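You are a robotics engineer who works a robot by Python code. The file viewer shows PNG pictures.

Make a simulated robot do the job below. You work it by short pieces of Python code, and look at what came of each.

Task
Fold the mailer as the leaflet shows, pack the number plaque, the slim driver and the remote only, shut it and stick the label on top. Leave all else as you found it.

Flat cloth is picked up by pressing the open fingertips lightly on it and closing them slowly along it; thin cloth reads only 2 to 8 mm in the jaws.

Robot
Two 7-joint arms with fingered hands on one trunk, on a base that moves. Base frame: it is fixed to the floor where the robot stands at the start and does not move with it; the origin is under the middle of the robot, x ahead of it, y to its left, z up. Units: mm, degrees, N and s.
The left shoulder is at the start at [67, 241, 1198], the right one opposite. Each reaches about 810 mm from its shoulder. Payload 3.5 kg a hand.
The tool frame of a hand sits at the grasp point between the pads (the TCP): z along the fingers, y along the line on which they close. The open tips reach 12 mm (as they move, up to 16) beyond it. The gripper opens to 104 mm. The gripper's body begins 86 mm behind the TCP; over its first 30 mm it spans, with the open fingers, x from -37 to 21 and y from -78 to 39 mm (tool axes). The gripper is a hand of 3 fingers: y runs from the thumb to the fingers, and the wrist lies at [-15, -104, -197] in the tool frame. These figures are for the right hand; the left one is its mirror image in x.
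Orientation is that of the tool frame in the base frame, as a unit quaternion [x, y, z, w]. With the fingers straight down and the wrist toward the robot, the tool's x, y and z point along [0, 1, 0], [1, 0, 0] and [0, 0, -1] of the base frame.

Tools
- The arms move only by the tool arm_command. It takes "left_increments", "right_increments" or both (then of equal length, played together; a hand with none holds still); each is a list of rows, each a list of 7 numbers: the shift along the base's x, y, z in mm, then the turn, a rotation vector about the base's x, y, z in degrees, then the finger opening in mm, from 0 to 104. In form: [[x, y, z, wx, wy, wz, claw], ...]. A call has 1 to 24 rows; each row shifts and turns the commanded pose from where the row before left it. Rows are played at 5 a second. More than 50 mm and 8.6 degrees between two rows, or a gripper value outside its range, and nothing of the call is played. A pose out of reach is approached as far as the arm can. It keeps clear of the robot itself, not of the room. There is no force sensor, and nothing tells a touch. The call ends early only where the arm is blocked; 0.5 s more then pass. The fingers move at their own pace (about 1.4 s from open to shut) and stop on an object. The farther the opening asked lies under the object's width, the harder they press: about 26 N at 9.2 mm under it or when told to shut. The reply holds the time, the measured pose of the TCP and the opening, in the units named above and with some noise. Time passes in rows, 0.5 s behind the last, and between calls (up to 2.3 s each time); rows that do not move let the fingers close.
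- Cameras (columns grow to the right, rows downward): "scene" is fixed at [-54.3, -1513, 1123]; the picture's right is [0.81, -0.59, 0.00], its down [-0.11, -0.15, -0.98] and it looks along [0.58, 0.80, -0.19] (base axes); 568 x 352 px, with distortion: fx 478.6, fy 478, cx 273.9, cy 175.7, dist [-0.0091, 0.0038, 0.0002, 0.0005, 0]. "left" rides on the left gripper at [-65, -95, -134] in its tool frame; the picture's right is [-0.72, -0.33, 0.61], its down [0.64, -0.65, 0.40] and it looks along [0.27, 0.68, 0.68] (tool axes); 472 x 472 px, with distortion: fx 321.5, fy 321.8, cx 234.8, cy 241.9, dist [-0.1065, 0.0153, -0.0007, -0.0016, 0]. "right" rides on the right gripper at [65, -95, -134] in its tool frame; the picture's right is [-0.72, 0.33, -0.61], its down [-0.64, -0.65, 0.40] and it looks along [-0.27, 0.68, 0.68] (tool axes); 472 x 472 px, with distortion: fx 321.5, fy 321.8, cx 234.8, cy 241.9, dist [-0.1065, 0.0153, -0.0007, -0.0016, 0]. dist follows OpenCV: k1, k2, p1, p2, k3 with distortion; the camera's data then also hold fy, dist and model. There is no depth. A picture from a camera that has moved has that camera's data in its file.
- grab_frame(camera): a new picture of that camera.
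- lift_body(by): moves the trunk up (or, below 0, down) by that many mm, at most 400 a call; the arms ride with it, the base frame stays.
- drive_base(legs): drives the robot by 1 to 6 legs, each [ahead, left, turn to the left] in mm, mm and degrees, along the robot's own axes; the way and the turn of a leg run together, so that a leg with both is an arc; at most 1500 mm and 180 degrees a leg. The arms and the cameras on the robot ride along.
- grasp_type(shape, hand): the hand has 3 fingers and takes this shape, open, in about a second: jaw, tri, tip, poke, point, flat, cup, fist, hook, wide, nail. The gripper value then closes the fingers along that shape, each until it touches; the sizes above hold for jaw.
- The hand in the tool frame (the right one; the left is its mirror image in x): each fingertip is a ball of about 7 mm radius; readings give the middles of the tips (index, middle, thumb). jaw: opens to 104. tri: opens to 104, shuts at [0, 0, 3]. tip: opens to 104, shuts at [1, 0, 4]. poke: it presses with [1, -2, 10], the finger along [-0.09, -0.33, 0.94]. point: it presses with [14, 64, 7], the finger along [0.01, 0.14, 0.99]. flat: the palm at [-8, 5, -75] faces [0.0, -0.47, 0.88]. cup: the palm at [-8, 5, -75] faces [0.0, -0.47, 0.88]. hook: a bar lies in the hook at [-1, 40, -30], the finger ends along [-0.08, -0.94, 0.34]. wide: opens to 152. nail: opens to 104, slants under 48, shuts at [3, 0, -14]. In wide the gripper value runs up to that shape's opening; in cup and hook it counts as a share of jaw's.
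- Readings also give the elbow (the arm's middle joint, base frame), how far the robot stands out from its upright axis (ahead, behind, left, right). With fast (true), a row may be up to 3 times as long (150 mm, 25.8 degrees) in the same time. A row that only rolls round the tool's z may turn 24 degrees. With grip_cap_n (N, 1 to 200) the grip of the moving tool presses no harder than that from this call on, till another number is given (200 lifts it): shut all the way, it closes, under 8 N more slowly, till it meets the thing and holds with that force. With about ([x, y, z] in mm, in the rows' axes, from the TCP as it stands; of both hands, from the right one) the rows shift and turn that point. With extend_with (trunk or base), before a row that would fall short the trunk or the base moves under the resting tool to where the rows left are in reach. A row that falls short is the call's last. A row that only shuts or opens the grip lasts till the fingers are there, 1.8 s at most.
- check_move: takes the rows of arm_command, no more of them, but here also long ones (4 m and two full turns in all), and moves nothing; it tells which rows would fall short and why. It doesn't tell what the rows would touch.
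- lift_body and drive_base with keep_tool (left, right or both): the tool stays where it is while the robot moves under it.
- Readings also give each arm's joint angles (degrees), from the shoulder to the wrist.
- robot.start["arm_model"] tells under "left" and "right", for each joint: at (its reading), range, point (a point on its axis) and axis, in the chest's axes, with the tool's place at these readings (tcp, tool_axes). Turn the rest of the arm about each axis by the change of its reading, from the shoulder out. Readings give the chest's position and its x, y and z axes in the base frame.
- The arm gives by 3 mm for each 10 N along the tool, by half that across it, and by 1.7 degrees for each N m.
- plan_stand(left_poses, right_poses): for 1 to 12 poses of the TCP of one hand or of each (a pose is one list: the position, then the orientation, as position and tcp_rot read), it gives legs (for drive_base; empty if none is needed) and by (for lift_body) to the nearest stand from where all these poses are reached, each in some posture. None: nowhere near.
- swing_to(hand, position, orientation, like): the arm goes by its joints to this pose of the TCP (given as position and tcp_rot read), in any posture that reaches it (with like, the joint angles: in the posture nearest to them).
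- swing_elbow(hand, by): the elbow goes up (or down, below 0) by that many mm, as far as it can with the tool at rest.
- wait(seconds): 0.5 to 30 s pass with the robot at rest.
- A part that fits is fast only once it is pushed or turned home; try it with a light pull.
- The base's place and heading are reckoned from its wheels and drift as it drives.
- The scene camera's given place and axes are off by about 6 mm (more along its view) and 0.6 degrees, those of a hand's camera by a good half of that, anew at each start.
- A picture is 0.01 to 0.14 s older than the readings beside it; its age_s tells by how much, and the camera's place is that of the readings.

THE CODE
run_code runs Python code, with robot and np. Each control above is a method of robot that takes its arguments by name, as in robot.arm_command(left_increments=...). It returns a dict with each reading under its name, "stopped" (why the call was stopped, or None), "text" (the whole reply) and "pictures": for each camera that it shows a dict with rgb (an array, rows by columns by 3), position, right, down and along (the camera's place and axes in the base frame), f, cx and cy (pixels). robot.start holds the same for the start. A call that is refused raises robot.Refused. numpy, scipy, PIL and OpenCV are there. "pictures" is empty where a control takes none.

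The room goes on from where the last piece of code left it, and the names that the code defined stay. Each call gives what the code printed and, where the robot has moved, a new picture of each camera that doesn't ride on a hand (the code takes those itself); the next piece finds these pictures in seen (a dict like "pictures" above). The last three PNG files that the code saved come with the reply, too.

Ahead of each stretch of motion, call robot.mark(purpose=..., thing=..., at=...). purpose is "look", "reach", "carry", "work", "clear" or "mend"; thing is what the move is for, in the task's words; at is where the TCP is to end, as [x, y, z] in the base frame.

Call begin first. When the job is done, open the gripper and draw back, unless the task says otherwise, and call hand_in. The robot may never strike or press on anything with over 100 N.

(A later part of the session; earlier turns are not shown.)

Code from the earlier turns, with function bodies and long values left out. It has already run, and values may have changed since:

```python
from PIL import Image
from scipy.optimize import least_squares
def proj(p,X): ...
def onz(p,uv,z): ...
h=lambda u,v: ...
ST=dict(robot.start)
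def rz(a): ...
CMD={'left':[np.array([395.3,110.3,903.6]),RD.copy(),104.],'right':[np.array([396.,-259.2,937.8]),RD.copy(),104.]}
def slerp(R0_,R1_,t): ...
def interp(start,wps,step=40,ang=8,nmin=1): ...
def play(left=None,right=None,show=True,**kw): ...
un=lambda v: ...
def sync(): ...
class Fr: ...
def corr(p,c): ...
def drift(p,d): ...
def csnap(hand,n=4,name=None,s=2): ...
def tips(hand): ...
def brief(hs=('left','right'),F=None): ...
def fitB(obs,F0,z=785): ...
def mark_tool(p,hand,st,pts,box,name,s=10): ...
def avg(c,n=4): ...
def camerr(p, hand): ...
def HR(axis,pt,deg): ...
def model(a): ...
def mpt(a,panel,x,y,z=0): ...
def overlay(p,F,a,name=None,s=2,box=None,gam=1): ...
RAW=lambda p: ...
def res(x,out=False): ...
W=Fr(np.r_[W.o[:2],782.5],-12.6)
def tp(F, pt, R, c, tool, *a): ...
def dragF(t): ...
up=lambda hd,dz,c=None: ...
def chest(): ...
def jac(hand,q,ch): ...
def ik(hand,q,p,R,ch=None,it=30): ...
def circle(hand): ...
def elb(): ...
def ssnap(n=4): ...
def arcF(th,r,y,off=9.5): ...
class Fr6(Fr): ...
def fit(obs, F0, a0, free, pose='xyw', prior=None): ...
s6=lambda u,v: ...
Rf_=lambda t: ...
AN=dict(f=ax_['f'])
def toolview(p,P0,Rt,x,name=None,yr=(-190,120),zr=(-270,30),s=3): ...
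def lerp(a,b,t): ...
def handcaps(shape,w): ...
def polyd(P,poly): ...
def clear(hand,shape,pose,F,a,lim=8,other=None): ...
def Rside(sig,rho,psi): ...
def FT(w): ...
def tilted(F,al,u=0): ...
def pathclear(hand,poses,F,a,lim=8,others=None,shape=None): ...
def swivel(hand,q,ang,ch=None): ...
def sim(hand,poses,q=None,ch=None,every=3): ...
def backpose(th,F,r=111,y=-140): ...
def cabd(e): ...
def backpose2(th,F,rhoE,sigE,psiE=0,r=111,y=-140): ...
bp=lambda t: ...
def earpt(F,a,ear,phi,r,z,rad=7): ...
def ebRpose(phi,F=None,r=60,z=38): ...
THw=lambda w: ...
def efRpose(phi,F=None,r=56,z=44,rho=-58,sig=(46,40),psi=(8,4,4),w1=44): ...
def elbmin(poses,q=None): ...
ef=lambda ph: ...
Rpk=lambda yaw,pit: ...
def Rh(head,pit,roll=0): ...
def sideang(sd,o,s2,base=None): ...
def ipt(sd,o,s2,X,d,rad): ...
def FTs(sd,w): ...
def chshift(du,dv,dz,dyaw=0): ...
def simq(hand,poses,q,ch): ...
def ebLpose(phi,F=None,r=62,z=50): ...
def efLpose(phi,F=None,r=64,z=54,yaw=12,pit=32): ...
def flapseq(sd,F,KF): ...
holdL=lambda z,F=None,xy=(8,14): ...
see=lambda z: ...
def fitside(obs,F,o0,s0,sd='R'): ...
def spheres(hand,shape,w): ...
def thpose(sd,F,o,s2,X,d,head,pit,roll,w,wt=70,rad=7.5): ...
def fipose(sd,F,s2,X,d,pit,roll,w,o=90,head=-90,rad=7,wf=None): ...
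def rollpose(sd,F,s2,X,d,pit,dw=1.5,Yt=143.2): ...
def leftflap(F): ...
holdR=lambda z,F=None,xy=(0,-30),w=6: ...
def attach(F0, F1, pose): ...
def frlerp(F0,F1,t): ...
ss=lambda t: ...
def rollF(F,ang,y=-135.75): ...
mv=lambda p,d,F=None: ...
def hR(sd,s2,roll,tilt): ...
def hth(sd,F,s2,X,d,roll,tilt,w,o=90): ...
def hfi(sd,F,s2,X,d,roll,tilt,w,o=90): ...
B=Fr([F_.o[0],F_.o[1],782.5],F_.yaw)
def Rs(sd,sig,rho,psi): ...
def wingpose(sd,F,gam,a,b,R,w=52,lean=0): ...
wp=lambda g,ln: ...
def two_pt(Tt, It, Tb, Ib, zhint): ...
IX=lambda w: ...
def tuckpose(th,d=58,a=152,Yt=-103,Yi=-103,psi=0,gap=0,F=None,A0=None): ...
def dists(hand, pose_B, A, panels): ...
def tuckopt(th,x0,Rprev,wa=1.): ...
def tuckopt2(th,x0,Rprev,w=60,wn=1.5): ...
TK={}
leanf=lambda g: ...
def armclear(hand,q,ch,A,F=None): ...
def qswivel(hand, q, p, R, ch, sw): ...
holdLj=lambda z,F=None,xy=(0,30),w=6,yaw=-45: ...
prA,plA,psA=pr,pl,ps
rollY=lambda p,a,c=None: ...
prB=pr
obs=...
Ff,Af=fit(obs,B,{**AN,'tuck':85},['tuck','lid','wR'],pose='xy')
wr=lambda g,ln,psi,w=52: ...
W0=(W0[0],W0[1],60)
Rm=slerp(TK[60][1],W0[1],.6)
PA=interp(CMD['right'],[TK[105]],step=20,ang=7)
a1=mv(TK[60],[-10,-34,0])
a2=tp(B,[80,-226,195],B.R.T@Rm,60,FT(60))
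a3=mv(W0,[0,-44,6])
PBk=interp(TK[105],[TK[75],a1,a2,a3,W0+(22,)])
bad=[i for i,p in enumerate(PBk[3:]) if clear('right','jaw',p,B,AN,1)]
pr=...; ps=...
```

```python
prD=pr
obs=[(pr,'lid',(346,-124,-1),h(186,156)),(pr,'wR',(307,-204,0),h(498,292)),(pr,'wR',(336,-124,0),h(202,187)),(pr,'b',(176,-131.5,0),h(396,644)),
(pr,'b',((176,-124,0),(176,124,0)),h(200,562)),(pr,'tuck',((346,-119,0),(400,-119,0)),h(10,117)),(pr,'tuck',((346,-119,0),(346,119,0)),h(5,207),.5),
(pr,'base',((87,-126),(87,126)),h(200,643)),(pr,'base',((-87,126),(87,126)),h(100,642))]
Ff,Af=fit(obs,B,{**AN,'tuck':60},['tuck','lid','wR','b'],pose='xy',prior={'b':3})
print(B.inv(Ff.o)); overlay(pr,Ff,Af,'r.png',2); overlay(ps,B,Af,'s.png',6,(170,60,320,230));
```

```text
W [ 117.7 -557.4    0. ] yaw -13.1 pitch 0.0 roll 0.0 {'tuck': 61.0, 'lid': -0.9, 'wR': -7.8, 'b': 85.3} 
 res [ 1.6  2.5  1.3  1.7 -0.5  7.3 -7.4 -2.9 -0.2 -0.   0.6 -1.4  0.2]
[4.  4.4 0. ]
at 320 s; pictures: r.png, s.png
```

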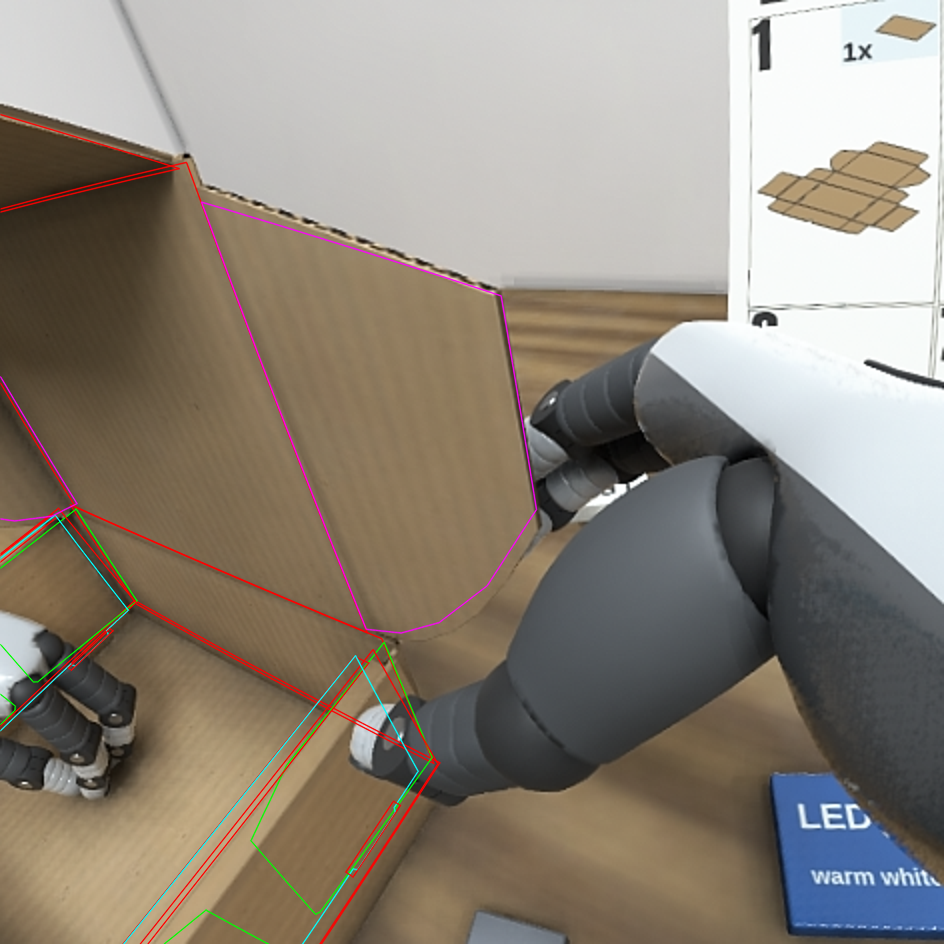

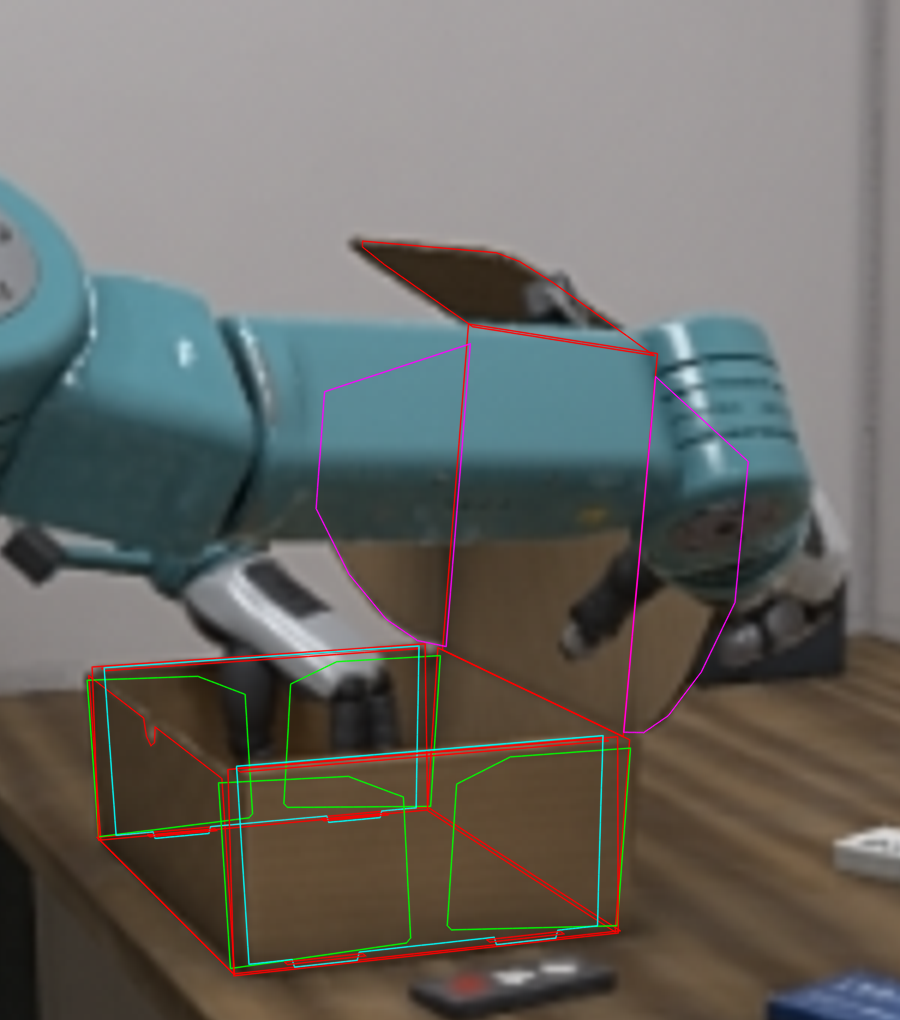

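```python
AN.update(b=85.3,lid=-2,tuck=61,wR=-5)
wr=lambda g,ln,psi,w=60:wingpose('R',B,g,58,57,Rs('R',35,0,psi),w,lean=ln)[0]
GS=(6,20,35,50,65,80,95,110,125,140)
WG=[wr(g,leanf(g),np.interp(g,[0,100,148],[12,8,-6])) for g in GS]
for g,p in zip(GS,WG):
    print(g,round(leanf(g)),B.inv(p[0]).round(0),clear('right','jaw',p,B,{**AN,'wR':g,'lid':AN['lid']+leanf(g)},6,('left','jaw',CMD['left'])))
PW=interp(CMD['right'],WG,step=20,ang=7)
E,e,Q=simq('right',PW,np.array(ST['right_joint angles']),None); print(E[::2].round(0),min(cabd(x) for x in E),Q[-1].round(0),len(PW))
```

```text
6 2 [  68. -191.  148.] {'ix2-wR': 0, 'mid2-wR': 4}
20 8 [  49. -190.  148.] {'ix2-wR': 0, 'mid2-wR': 5}
35 11 [  31. -185.  146.] {'ix2-wR': 0}
50 12 [  18. -177.  144.] {'ix2-wR': 0}
65 8 [  12. -167.  147.] {'ix2-wR': 0}
80 3 [   9. -153.  151.] {'ix2-wR': 0}
95 -2 [  10. -138.  156.] {'ix2-wR': 0}
110 -6 [  16. -120.  160.] {'ix2-wR': 0}
125 -11 [  26. -102.  161.] {'ix2-wR': 0, 'mid2-wR': 5}
140 -14 [ 39. -85. 160.] {'ix2-wR': 0, 'mid2-wR': 3, 'ix1-wR': 6}
[[-153. -973.  286.]
 [-183. -987.  292.]
 [-211. -996.  298.]
 [-215. -999.  301.]
 [-205. -993.  296.]
 [-206. -977.  278.]
 [-208. -949.  254.]] 89.93337955151173 [  2.  40. -22. 117.  51. -35.  50.] 13
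at 320 s; pictures: none, as the robot has not moved
```

```python
robot.mark(purpose='work',thing='mailer right lid wing',at=list(WG[-1][0]))
r=play(right=PW); elb(); brief(F=B)
ps=ssnap(4); pr=csnap('right',4); pl=csnap('left',4)
Aw={**AN,'wR':140,'lid':AN['lid']-14}
overlay(ps,B,Aw,'s.png',6,(170,60,320,230)); overlay(pr,B,Aw,'r.png',2); overlay(pl,B,Aw,'l.png',2);
```

```text
t 322.9 stopped None base [243.1, -229.3, -12.2] chest [269.9, -237.7, 1278.2]
  left [ 614.8 -318.   793.8] err [ 2.1 -2.2  7.3] rot err [-0.1 -0.4  0.1] w 5.4 elbow [490.6, 47.6, 1017.1] q [29.6, 21.2, -66.2, 98.0, 18.0, -54.3, 22.3]
  right [ 623.4 -443.9  943.7] err [-4.7 -1.1  1.4] rot err [ 0.1 -0.1 -0.1] w 60.8 elbow [205.2, -660.6, 1036.0] q [0.4, 39.3, -20.2, 118.4, 51.0, -35.2, 49.2]
elbows W [ -89.5 -198.8  234.6] [-213.6 -952.2  253.5]
left cmd [-5. 35.  4.] err [ 2.5 -1.7  7.3] w 5.4 tips [[-1.7, 24.3, 7.7], [10.6, 35.9, 8.6], [-7.5, 39.6, 9.4]] tool [[-5.9, 6.9, 3.6], [11.0, 7.4, 2.8], [0.9, -8.0, 1.9]]
right cmd [ 38.9 -85.2 159.8] err [-4.4 -2.1  1.4] w 60.8 tips [[70.7, -83.3, 163.1], [71.4, -93.7, 150.3], [-3.6, -82.4, 159.4]] tool [[5.2, 35.9, 4.2], [-11.2, 37.2, 3.1], [-0.1, -38.3, 3.0]]
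at 323 s; pictures: scene, s.png, r.png, l.png
```

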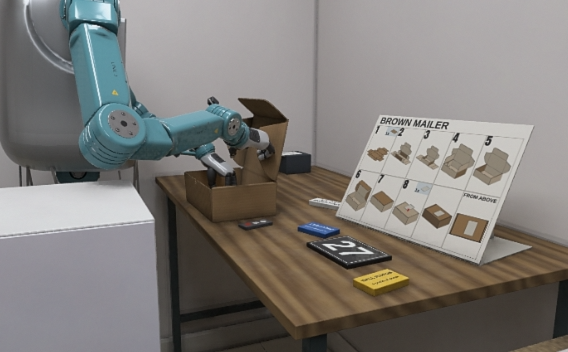

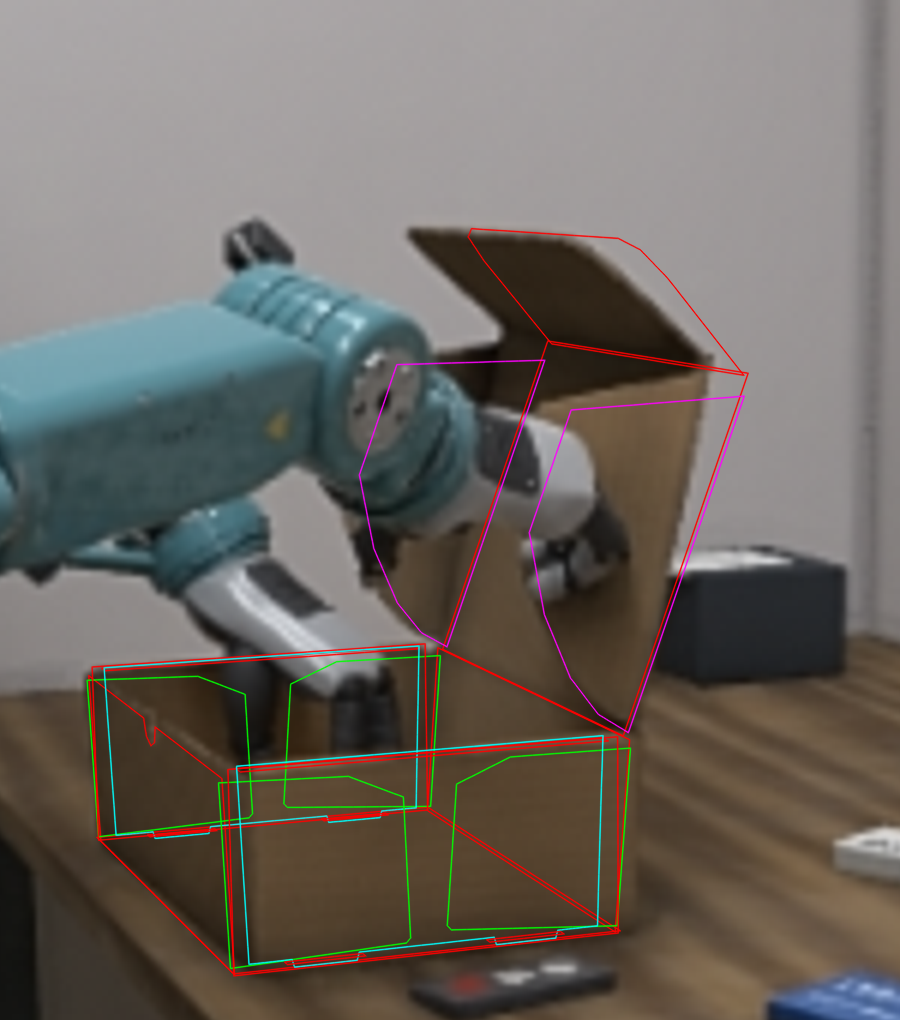

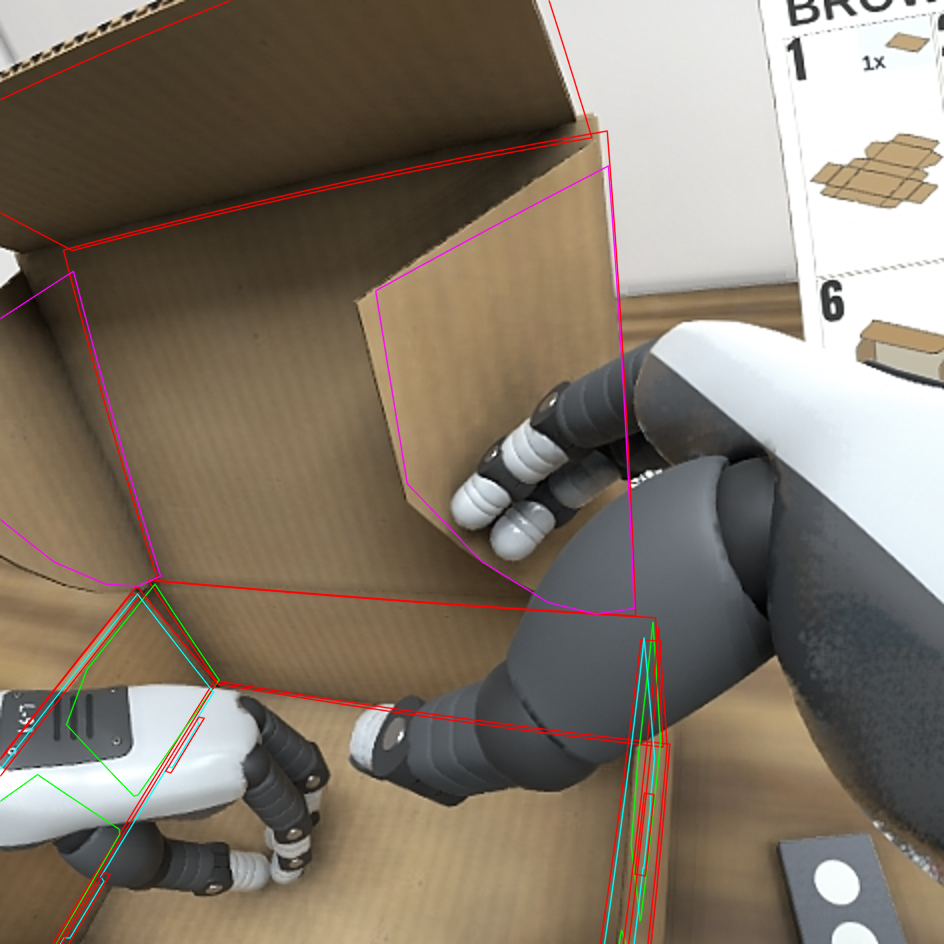

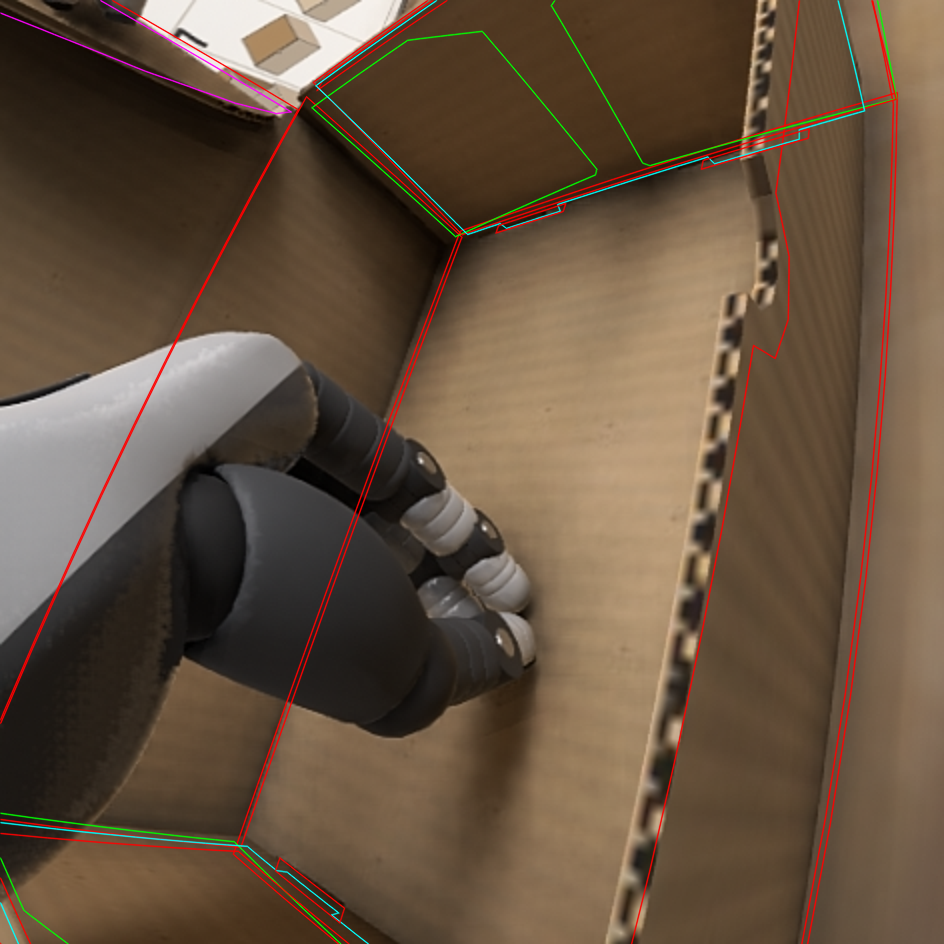

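```python
S6=lambda u,v,box=(170,60),s=6:np.array([(u+.5)/s-.5+box[0],(v+.5)/s-.5+box[1]])
obs=[(pr,'lid',(346,-124,0),h(596,115)),(pr,'lid',(346,124,0),h(17,256)),(pr,'wR',(307,-204,-2.5),h(358,302)),(pr,'wR',(248,-204,-2.5),h(408,502)),(pr,'wR',(336,-124,-2),h(597,143)),
(pr,'lid',(176,124,0),h(147,586)),(pr,'base',(87,126),h(208,686)),(ps,'lid',(346,-124,-1),S6(712,358)),(ps,'tuck',(421,107,-1),S6(410,232)),(ps,'wR',((307,-204,-1),(336,-124,-1)),S6(545,402))]
Ff,Af=fit(obs,B,Aw,['tuck','lid','wR','b'],pose='xy',prior={'b':3})
print(B.inv(Ff.o)); overlay(pr,Ff,Af,'r.png',2);
```

```text
W [ 112.5 -560.5    0. ] yaw -13.1 pitch 0.0 roll 0.0 {'tuck': 65.1, 'lid': -10.5, 'wR': 140.1, 'b': 84.7} 
 res [-0.6  5.8  8.4 -1.2 -0.7  5.3 -4.6  2.3  1.6  9.8  4.3 -2.8  6.3 -0.4  1.3  1.   3.   1.5 -1.5]
[-1.1  1.4  0. ]
at 323 s; pictures: r.png
```

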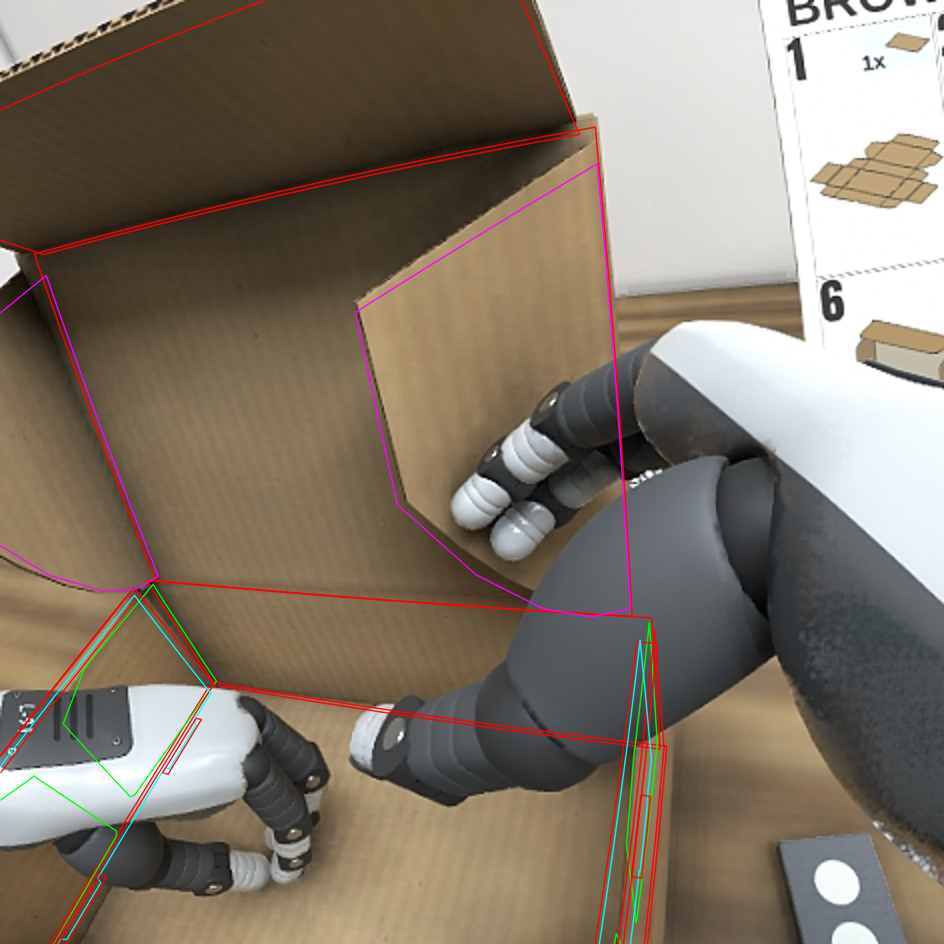

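```python
Wx=wr(147,-15,-9); print(B.inv(Wx[0]),clear('right','jaw',Wx,B,{**AN,'wR':147,'lid':-17},6))
Wb=[wr(125,-8,-4),wr(100,-3,0),wr(72,-2,0)]
robot.mark(purpose='work',thing='mailer right lid wing',at=list(Wx[0]))
r=play(right=interp(CMD['right'],[Wx],step=8)+interp(Wx,Wb,step=25)); elb(); brief(F=B)
ps=ssnap(4); pr=csnap('right',4); pl=csnap('left',4)
Aw={**AN,'wR':98,'lid':-5}
overlay(ps,B,Aw,'s.png',6,(170,60,320,230)); overlay(pr,B,Aw,'r.png',2); overlay(pl,B,Aw,'l.png',2);
```

```text
[ 44.7 -76.6 158.1] {'ix2-wR': 0, 'mid2-wR': 2, 'ix1-wR': 5}
t 325.2 stopped None base [243.1, -229.3, -12.2] chest [270.4, -237.3, 1278.4]
  left [ 615.4 -318.7  794.9] err [ 2.7 -2.9  8.4] rot err [-0.1 -0.4  0.1] w 5.4 elbow [492.7, 45.6, 1017.8] q [29.7, 21.1, -66.2, 97.9, 17.9, -54.2, 22.3]
  right [ 590.2 -505.8  937.1] err [-1.5  0.2 -0.4] rot err [ 0.1  0.1 -0.1] w 61.3 elbow [190.4, -725.7, 1104.3] q [-2.2, 58.3, -22.8, 114.4, 83.8, -21.2, 27.3]
elbows W [ -87.  -200.3  235.3] [ -213.8 -1018.9   321.8]
left cmd [-5. 35.  4.] err [ 3.3 -2.2  8.4] w 5.4 tips [[-1.0, 23.7, 8.8], [12.5, 33.9, 9.8], [-6.7, 39.1, 10.5]] tool [[-5.9, 6.9, 3.6], [10.8, 9.2, 2.7], [0.9, -8.0, 1.9]]
right cmd [  17.7 -155.   155. ] err [-1.5 -0.1 -0.4] w 61.3 tips [[53.2, -149.0, 156.5], [53.4, -159.1, 143.6], [-22.1, -152.7, 152.9]] tool [[5.2, 37.0, 4.0], [-11.2, 37.2, 3.1], [-0.1, -38.3, 3.0]]
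at 325 s; pictures: scene, s.png, r.png, l.png
```

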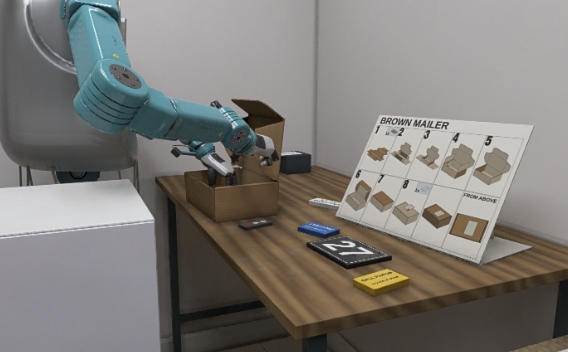

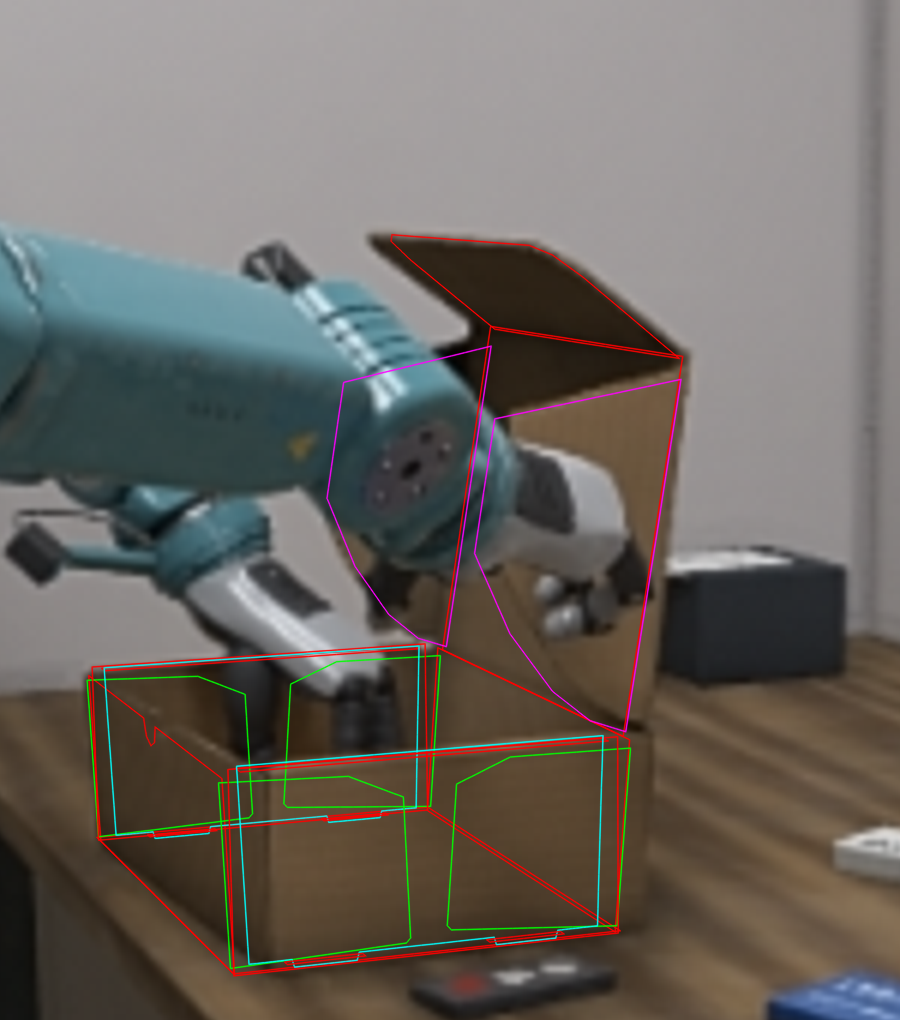

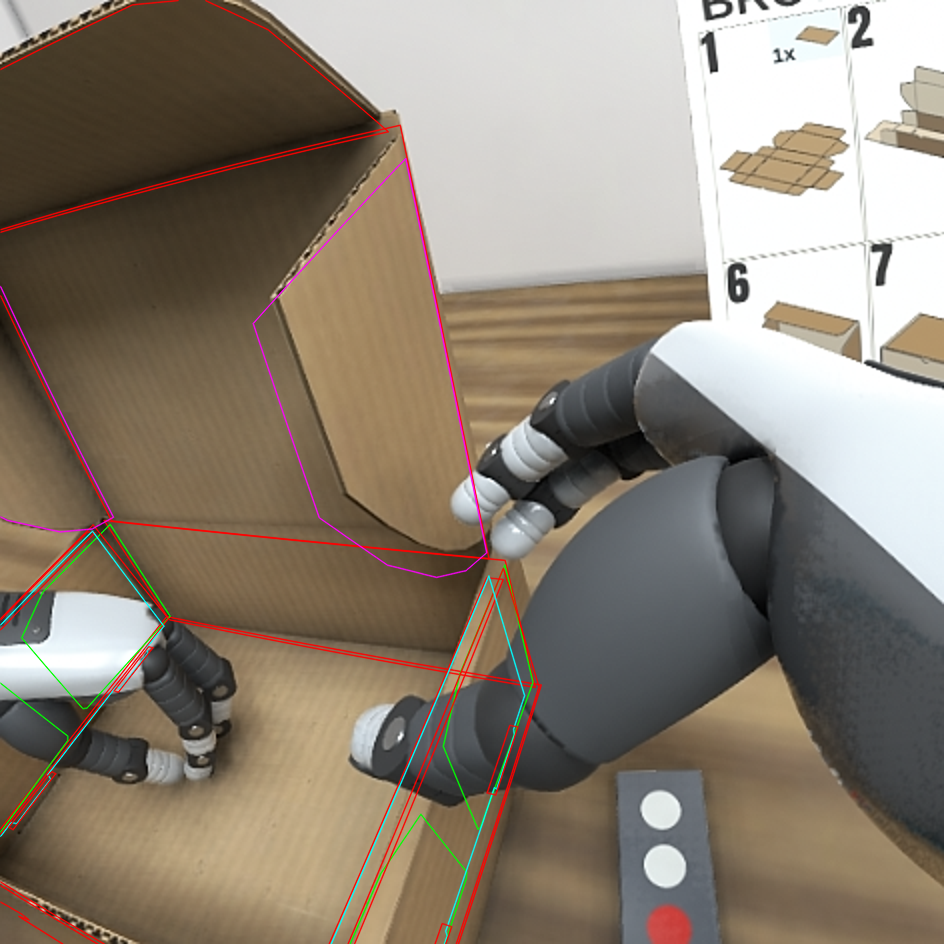

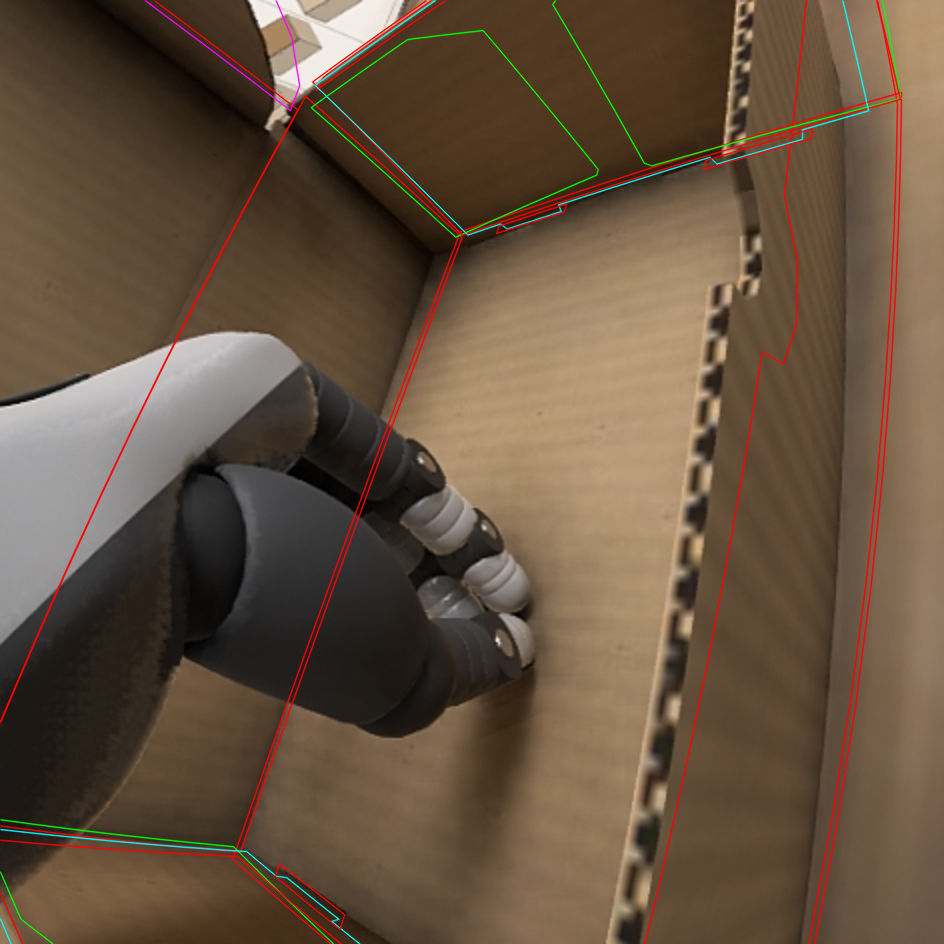

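```python
prE,plE,psE=pr,pl,ps
obs=[(pr,'lid',(346,-124,0),h(395,111)),(pr,'wR',(307,-204,-2),h(277,298)),(pr,'wR',(248,-204,-2.5),h(347,494)),(pr,'wR',(336,-124,-2),h(399,138),.5),
(pr,'base',(87,126),h(160,622)),(pr,'lid',(176,124),h(100,525)),(pr,'base',((87,-126),(87,126)),h(440,652)),
(pl,'base',(87,-126),h(435,255)),(pl,'f',(-174,11.5,-1),h(720,285),.5),(pl,'base',(87,126),h(236,835)),(pl,'lid',(176,-124),h(268,127)),
(pl,'f',((-174,11.5,-1),(-174,100,-1)),h(626,930),.5),
(ps,'base',(-88.5,-136,-2.5),S6(268,972)),(ps,'base',(88.5,-136,-2.5),S6(645,922)),(ps,'lid',(346,-124,-1),S6(689,353)),(ps,'tuck',(421,107,-1),S6(372,235)),(ps,'wR',((307,-204,-1),(336,-124,-1)),S6(530,408))]
Ff,Af=fit(obs,B,Aw,['tuck','lid','wR','b','f'],pose='xyw',prior={'b':3,'f':3})
print(B.inv(Ff.o)); overlay(pr,Ff,Af,'r.png',2); overlay(ps,Ff,Af,'s.png',6,(170,60,320,230)); overlay(pl,Ff,Af,'l.png',2);
```

```text
W [ 119.8 -565.3    0. ] yaw -9.0 pitch 0.0 roll 0.0 {'tuck': 61.9, 'lid': -5.9, 'wR': 98.7, 'b': 86.7, 'f': 89.3} 
 res [ 1.9  3.8  1.5  3.4 -1.4  0.1  2.5  2.8  4.1  0.2  1.3  0.4 -0.2 -1.6  1.3 -0.5  1.   4.3  5.9  4.   0.5  0.7  1.5  1.6  0.9  1.5  2.2  0.1  1.3  0.7 -1.2]
[ 6.2 -3.4  0. ]
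at 325 s; pictures: r.png, s.png, l.png
```

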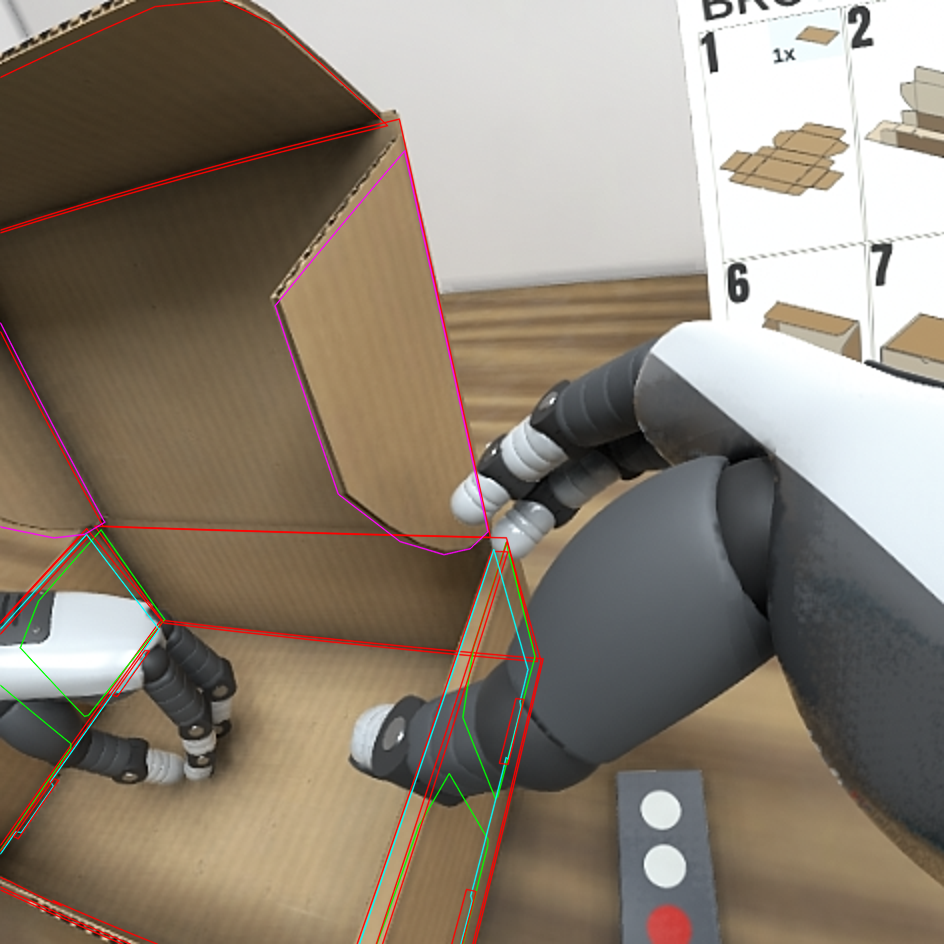

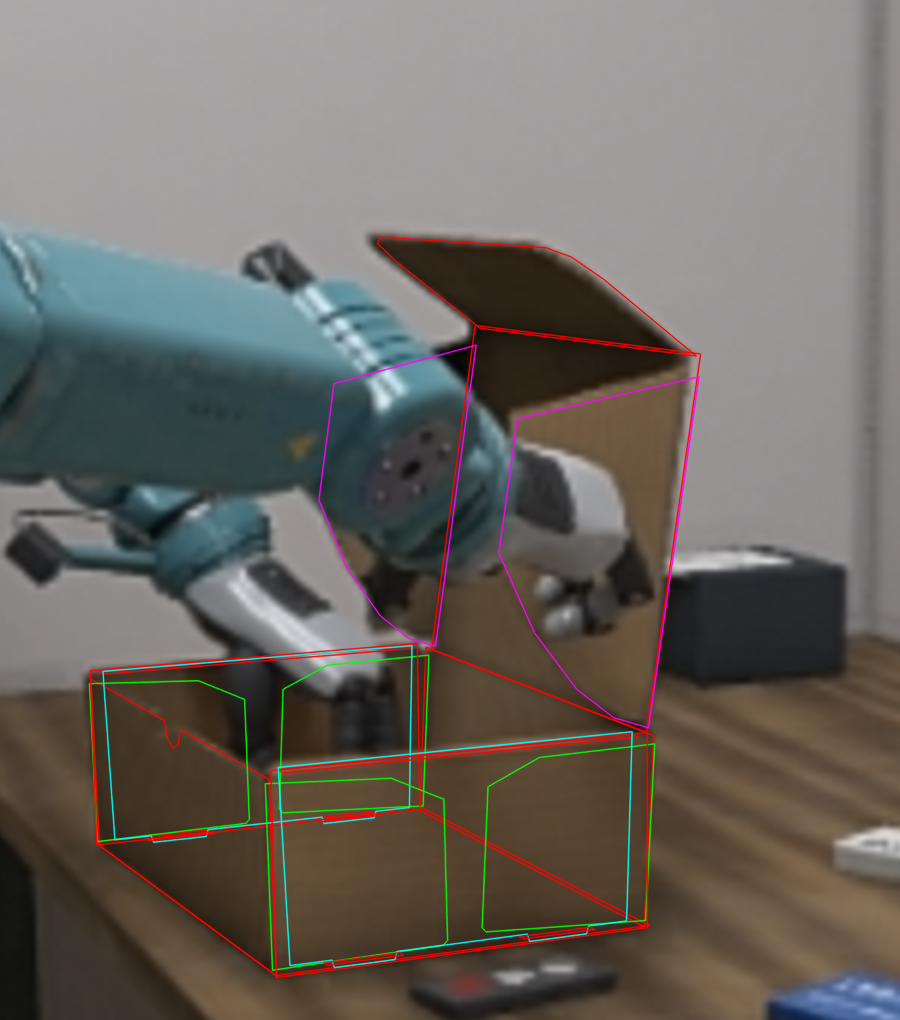

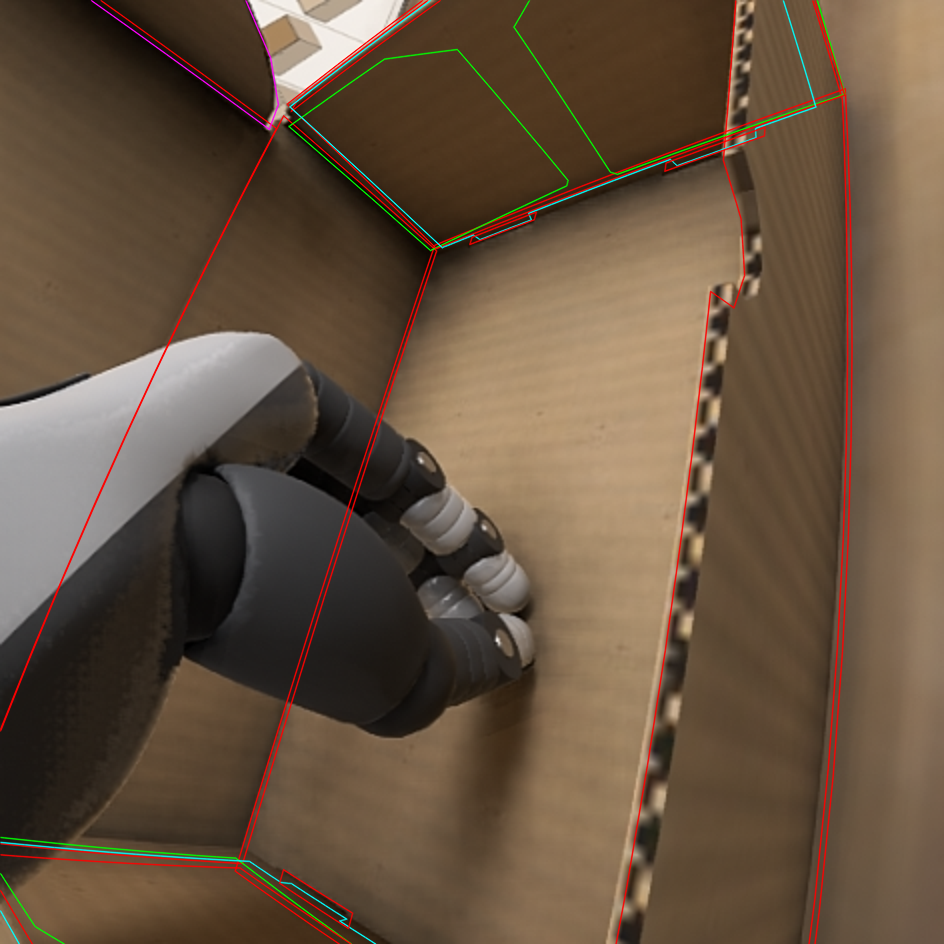

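```python
B=Fr(Ff.o,Ff.yaw); AN.update(tuck=62,lid=-5.5,wR=99,b=86.5,f=89)
def tile(lst,name,s=5,n=3):
    ims=[]
    for p,box in lst:
        im=Image.fromarray(p['rgb']).crop(box).resize(((box[2]-box[0])*s,(box[3]-box[1])*s),Image.BICUBIC); ims.append(im)
    wmax=max(i.width for i in ims); hmax=max(i.height for i in ims)
    out=Image.new('RGB',(wmax*n,hmax*((len(ims)+n-1)//n)))
    for k,i in enumerate(ims): out.paste(i,((k%n)*wmax,(k//n)*hmax))
    out.save(name); return wmax,hmax
T1=[(prA,(190,30,300,140)),(prB,(200,15,310,125)),(psE,(295,160,405,270)),(prA,(200,230,310,340)),(prE,(280,362,390,472)),(psE,(200,170,310,280))]
print(tile(T1,'a.png'))
T2=[(plA,(250,0,360,110)),(psE,(295,200,405,310))]
print(tile(T2,'b.png',s=7,n=2))
```

```text
(550, 550)
(770, 770)
at 325 s; pictures: a.png, b.png
```

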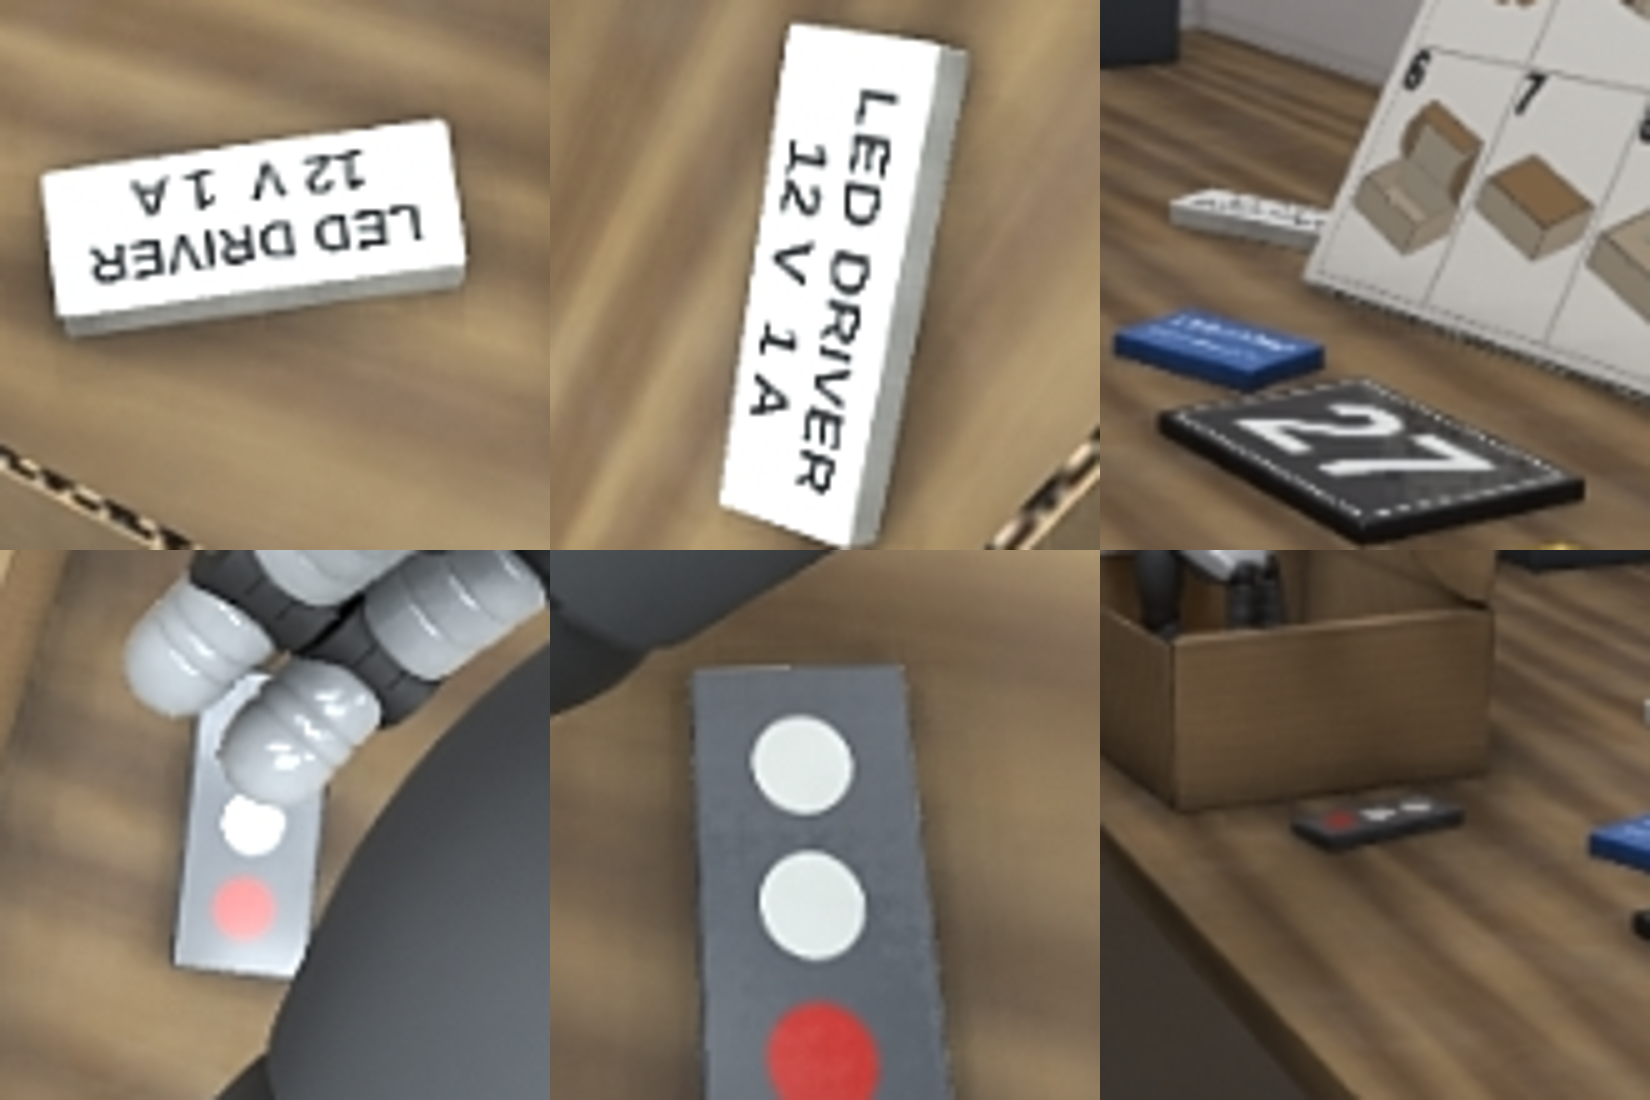

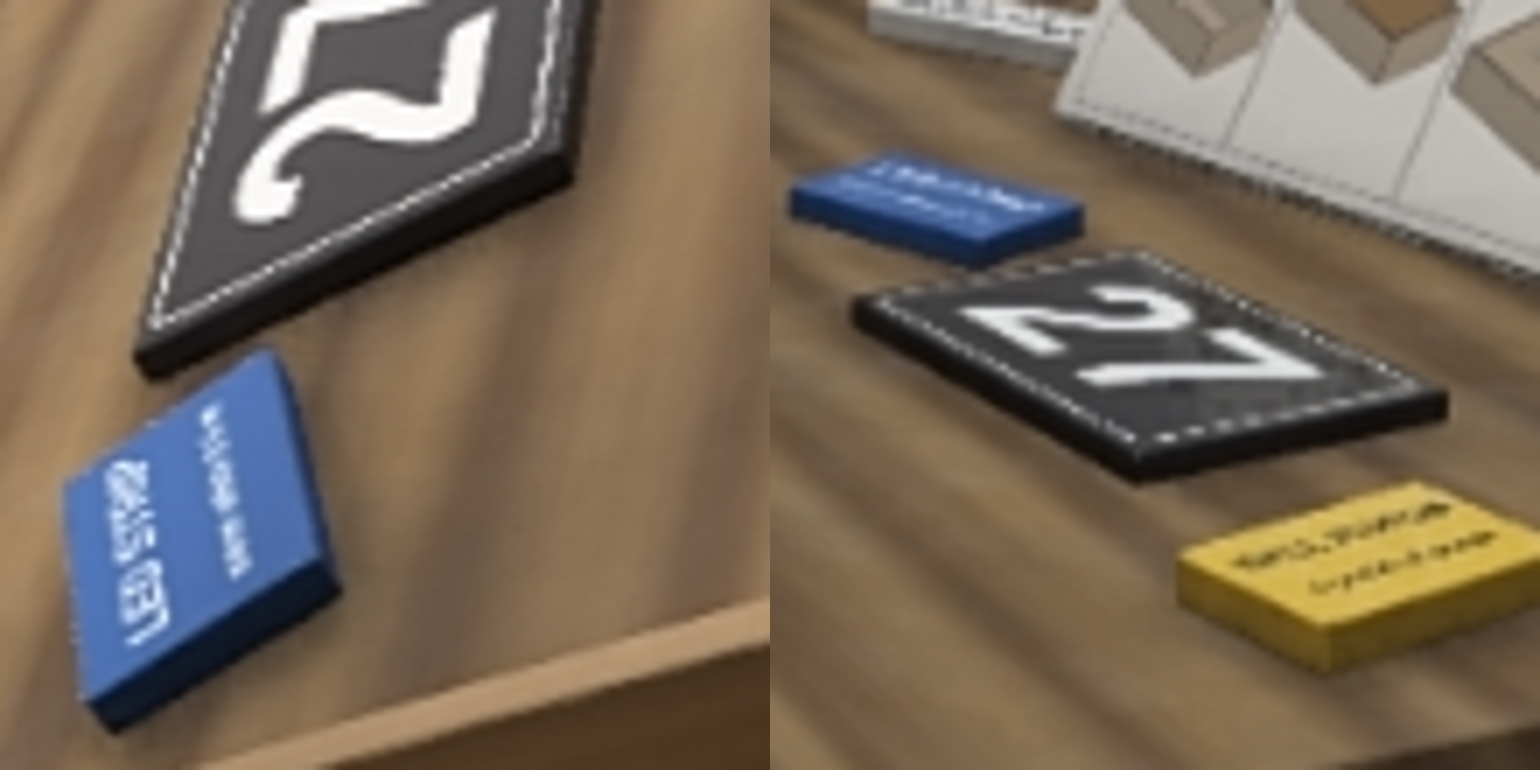

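```python
def px(box,s,u,v): return np.array([(u+.5)/s-.5+box[0],(v+.5)/s-.5+box[1]])
def cub(x,sx,sy,top): return W.p(np.array([x[0],x[1],-2.5])+rz(x[2])@np.array([sx*x[3]/2,sy*x[4]/2,top*x[5]]))
def fitcub(obs,x0,wd=None):
    def f(x):
        r=[]
        for o in obs: r+=list((proj(o[0],cub(x,*o[1]))-o[2])*(o[3] if len(o)>3 else 1))
        if wd is not None: r+=list((x[3:]-x0[3:])*wd)
        return np.array(r)
    s=least_squares(f,np.array(x0,float),loss='soft_l1'); print(s.x.round(1),f(s.x).round(1)); return s.x
a=lambda u,v:px((190,30),5,u,v); b=lambda u,v:px((200,15),5,u-550,v)
DRV=fitcub([(prA,(1,1,1),a(42,176)),(prA,(1,-1,1),a(444,119)),(prA,(-1,-1,1),a(466,263)),(prA,(-1,1,1),a(58,319)),(prA,(-1,1,0),a(72,337)),(prA,(-1,-1,0),a(463,286)),
 (prB,(1,-1,1),b(792,23)),(prB,(-1,-1,1),b(941,45)),(prB,(1,1,1),b(720,502)),(prB,(-1,1,1),b(850,549)),(prB,(-1,-1,0),b(970,51))],[390,-668,26,40,113,17])
a=lambda u,v:px((200,230),5,u,v-550); b=lambda u,v:px((280,362),5,u-550,v-550); c=lambda u,v:px((200,170),5,u-1100,v-550)
REM=fitcub([(prA,(-1,1,1),a(174,964)),(prE,(1,1,1),b(693,670)),(prE,(1,-1,1),b(904,666)),(prA,(0,0,1),a(253,824)),(prE,(0,0,1),b(812,905)),
 (psE,(-1,1,1),c(1292,821),.5),(psE,(-1,-1,1),c(1328,836),.5),(psE,(-1,-1,0),c(1329,851),.5),(psE,(1,-1,1),c(1465,808),.5),(psE,(1,-1,0),c(1465,823),.5)],[121,-764,13,82,37,9])
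a=lambda u,v:px((250,0),7,u,v); b=lambda u,v:px((295,200),7,u-770,v)
so=[(psE,(-1,1,1),b(853,300)),(psE,(-1,1,0),b(853,324)),(psE,(-1,-1,1),b(1135,453)),(psE,(-1,-1,0),b(1136,485)),(psE,(1,-1,1),b(1448,392)),(psE,(1,-1,0),b(1448,418)),(psE,(1,1,1),b(1142,247))]
PLQ=fitcub(so,[233,-1025,3,110,150,10])
PLQ=fitcub(so+[(plA,(1,1,1),a(133,354)),(plA,(1,1,0),a(149,381)),(plA,(-1,1,1),a(568,150)),(plA,(-1,1,0),a(573,181))],[233,-1025,3,110,150,10])
print(W.inv(robot_leaf) if 'robot_leaf' in globals() else W.inv([806,-607,780]))
print('leaflet corners',W.inv(onz(psE,np.array([1007/3,648/3]),780)),W.inv(onz(psE,np.array([1438/3,795/3]),780)))
```

```text
[ 390.7 -666.9   24.8   42.9  111.8    9.7] [ 1.8 -0.3  2.4  0.2  2.2  0.7  1.7  0.2 -0.  -0.1  2.1 -0.4 -0.4  0.8  0.   0.7 -0.1  1.3 -0.4  1.  -0.9  0.8]
[ 124.8 -768.7   10.8   78.9   35.7    8.8] [ 0.1  0.1 -0.1 -0.4 -0.1  0.4  1.9  0.2 -0.7  0.1  0.2 -0.3  0.3 -0.   0.2  0.2  0.2  0.2  0.2  0.4]
[  231.3 -1023.6     4.1   108.6   148.5     8.4] [ 0.  -0.2  0.   0.   0.1  0.3 -0.2 -0.1  0.1 -0.2 -0.1  0.1 -0.   0.2]
[  231.5 -1024.3     4.    109.4   147.1     8.8] [ 0.3 -0.2  0.3  0.2 -0.1  0.1 -0.3 -0.1  0.3 -0.4  0.1  0.1  0.6  0.2  0.5  0.4  1.1  0.6 -0.6 -0.1  1.2  0.4]
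[ 361.1 -768.8   -2.5]
leaflet corners [ 352.6 -767.9   -2.5] [  428.2 -1186.7    -2.5]
at 325 s; pictures: none, as the robot has not moved
```

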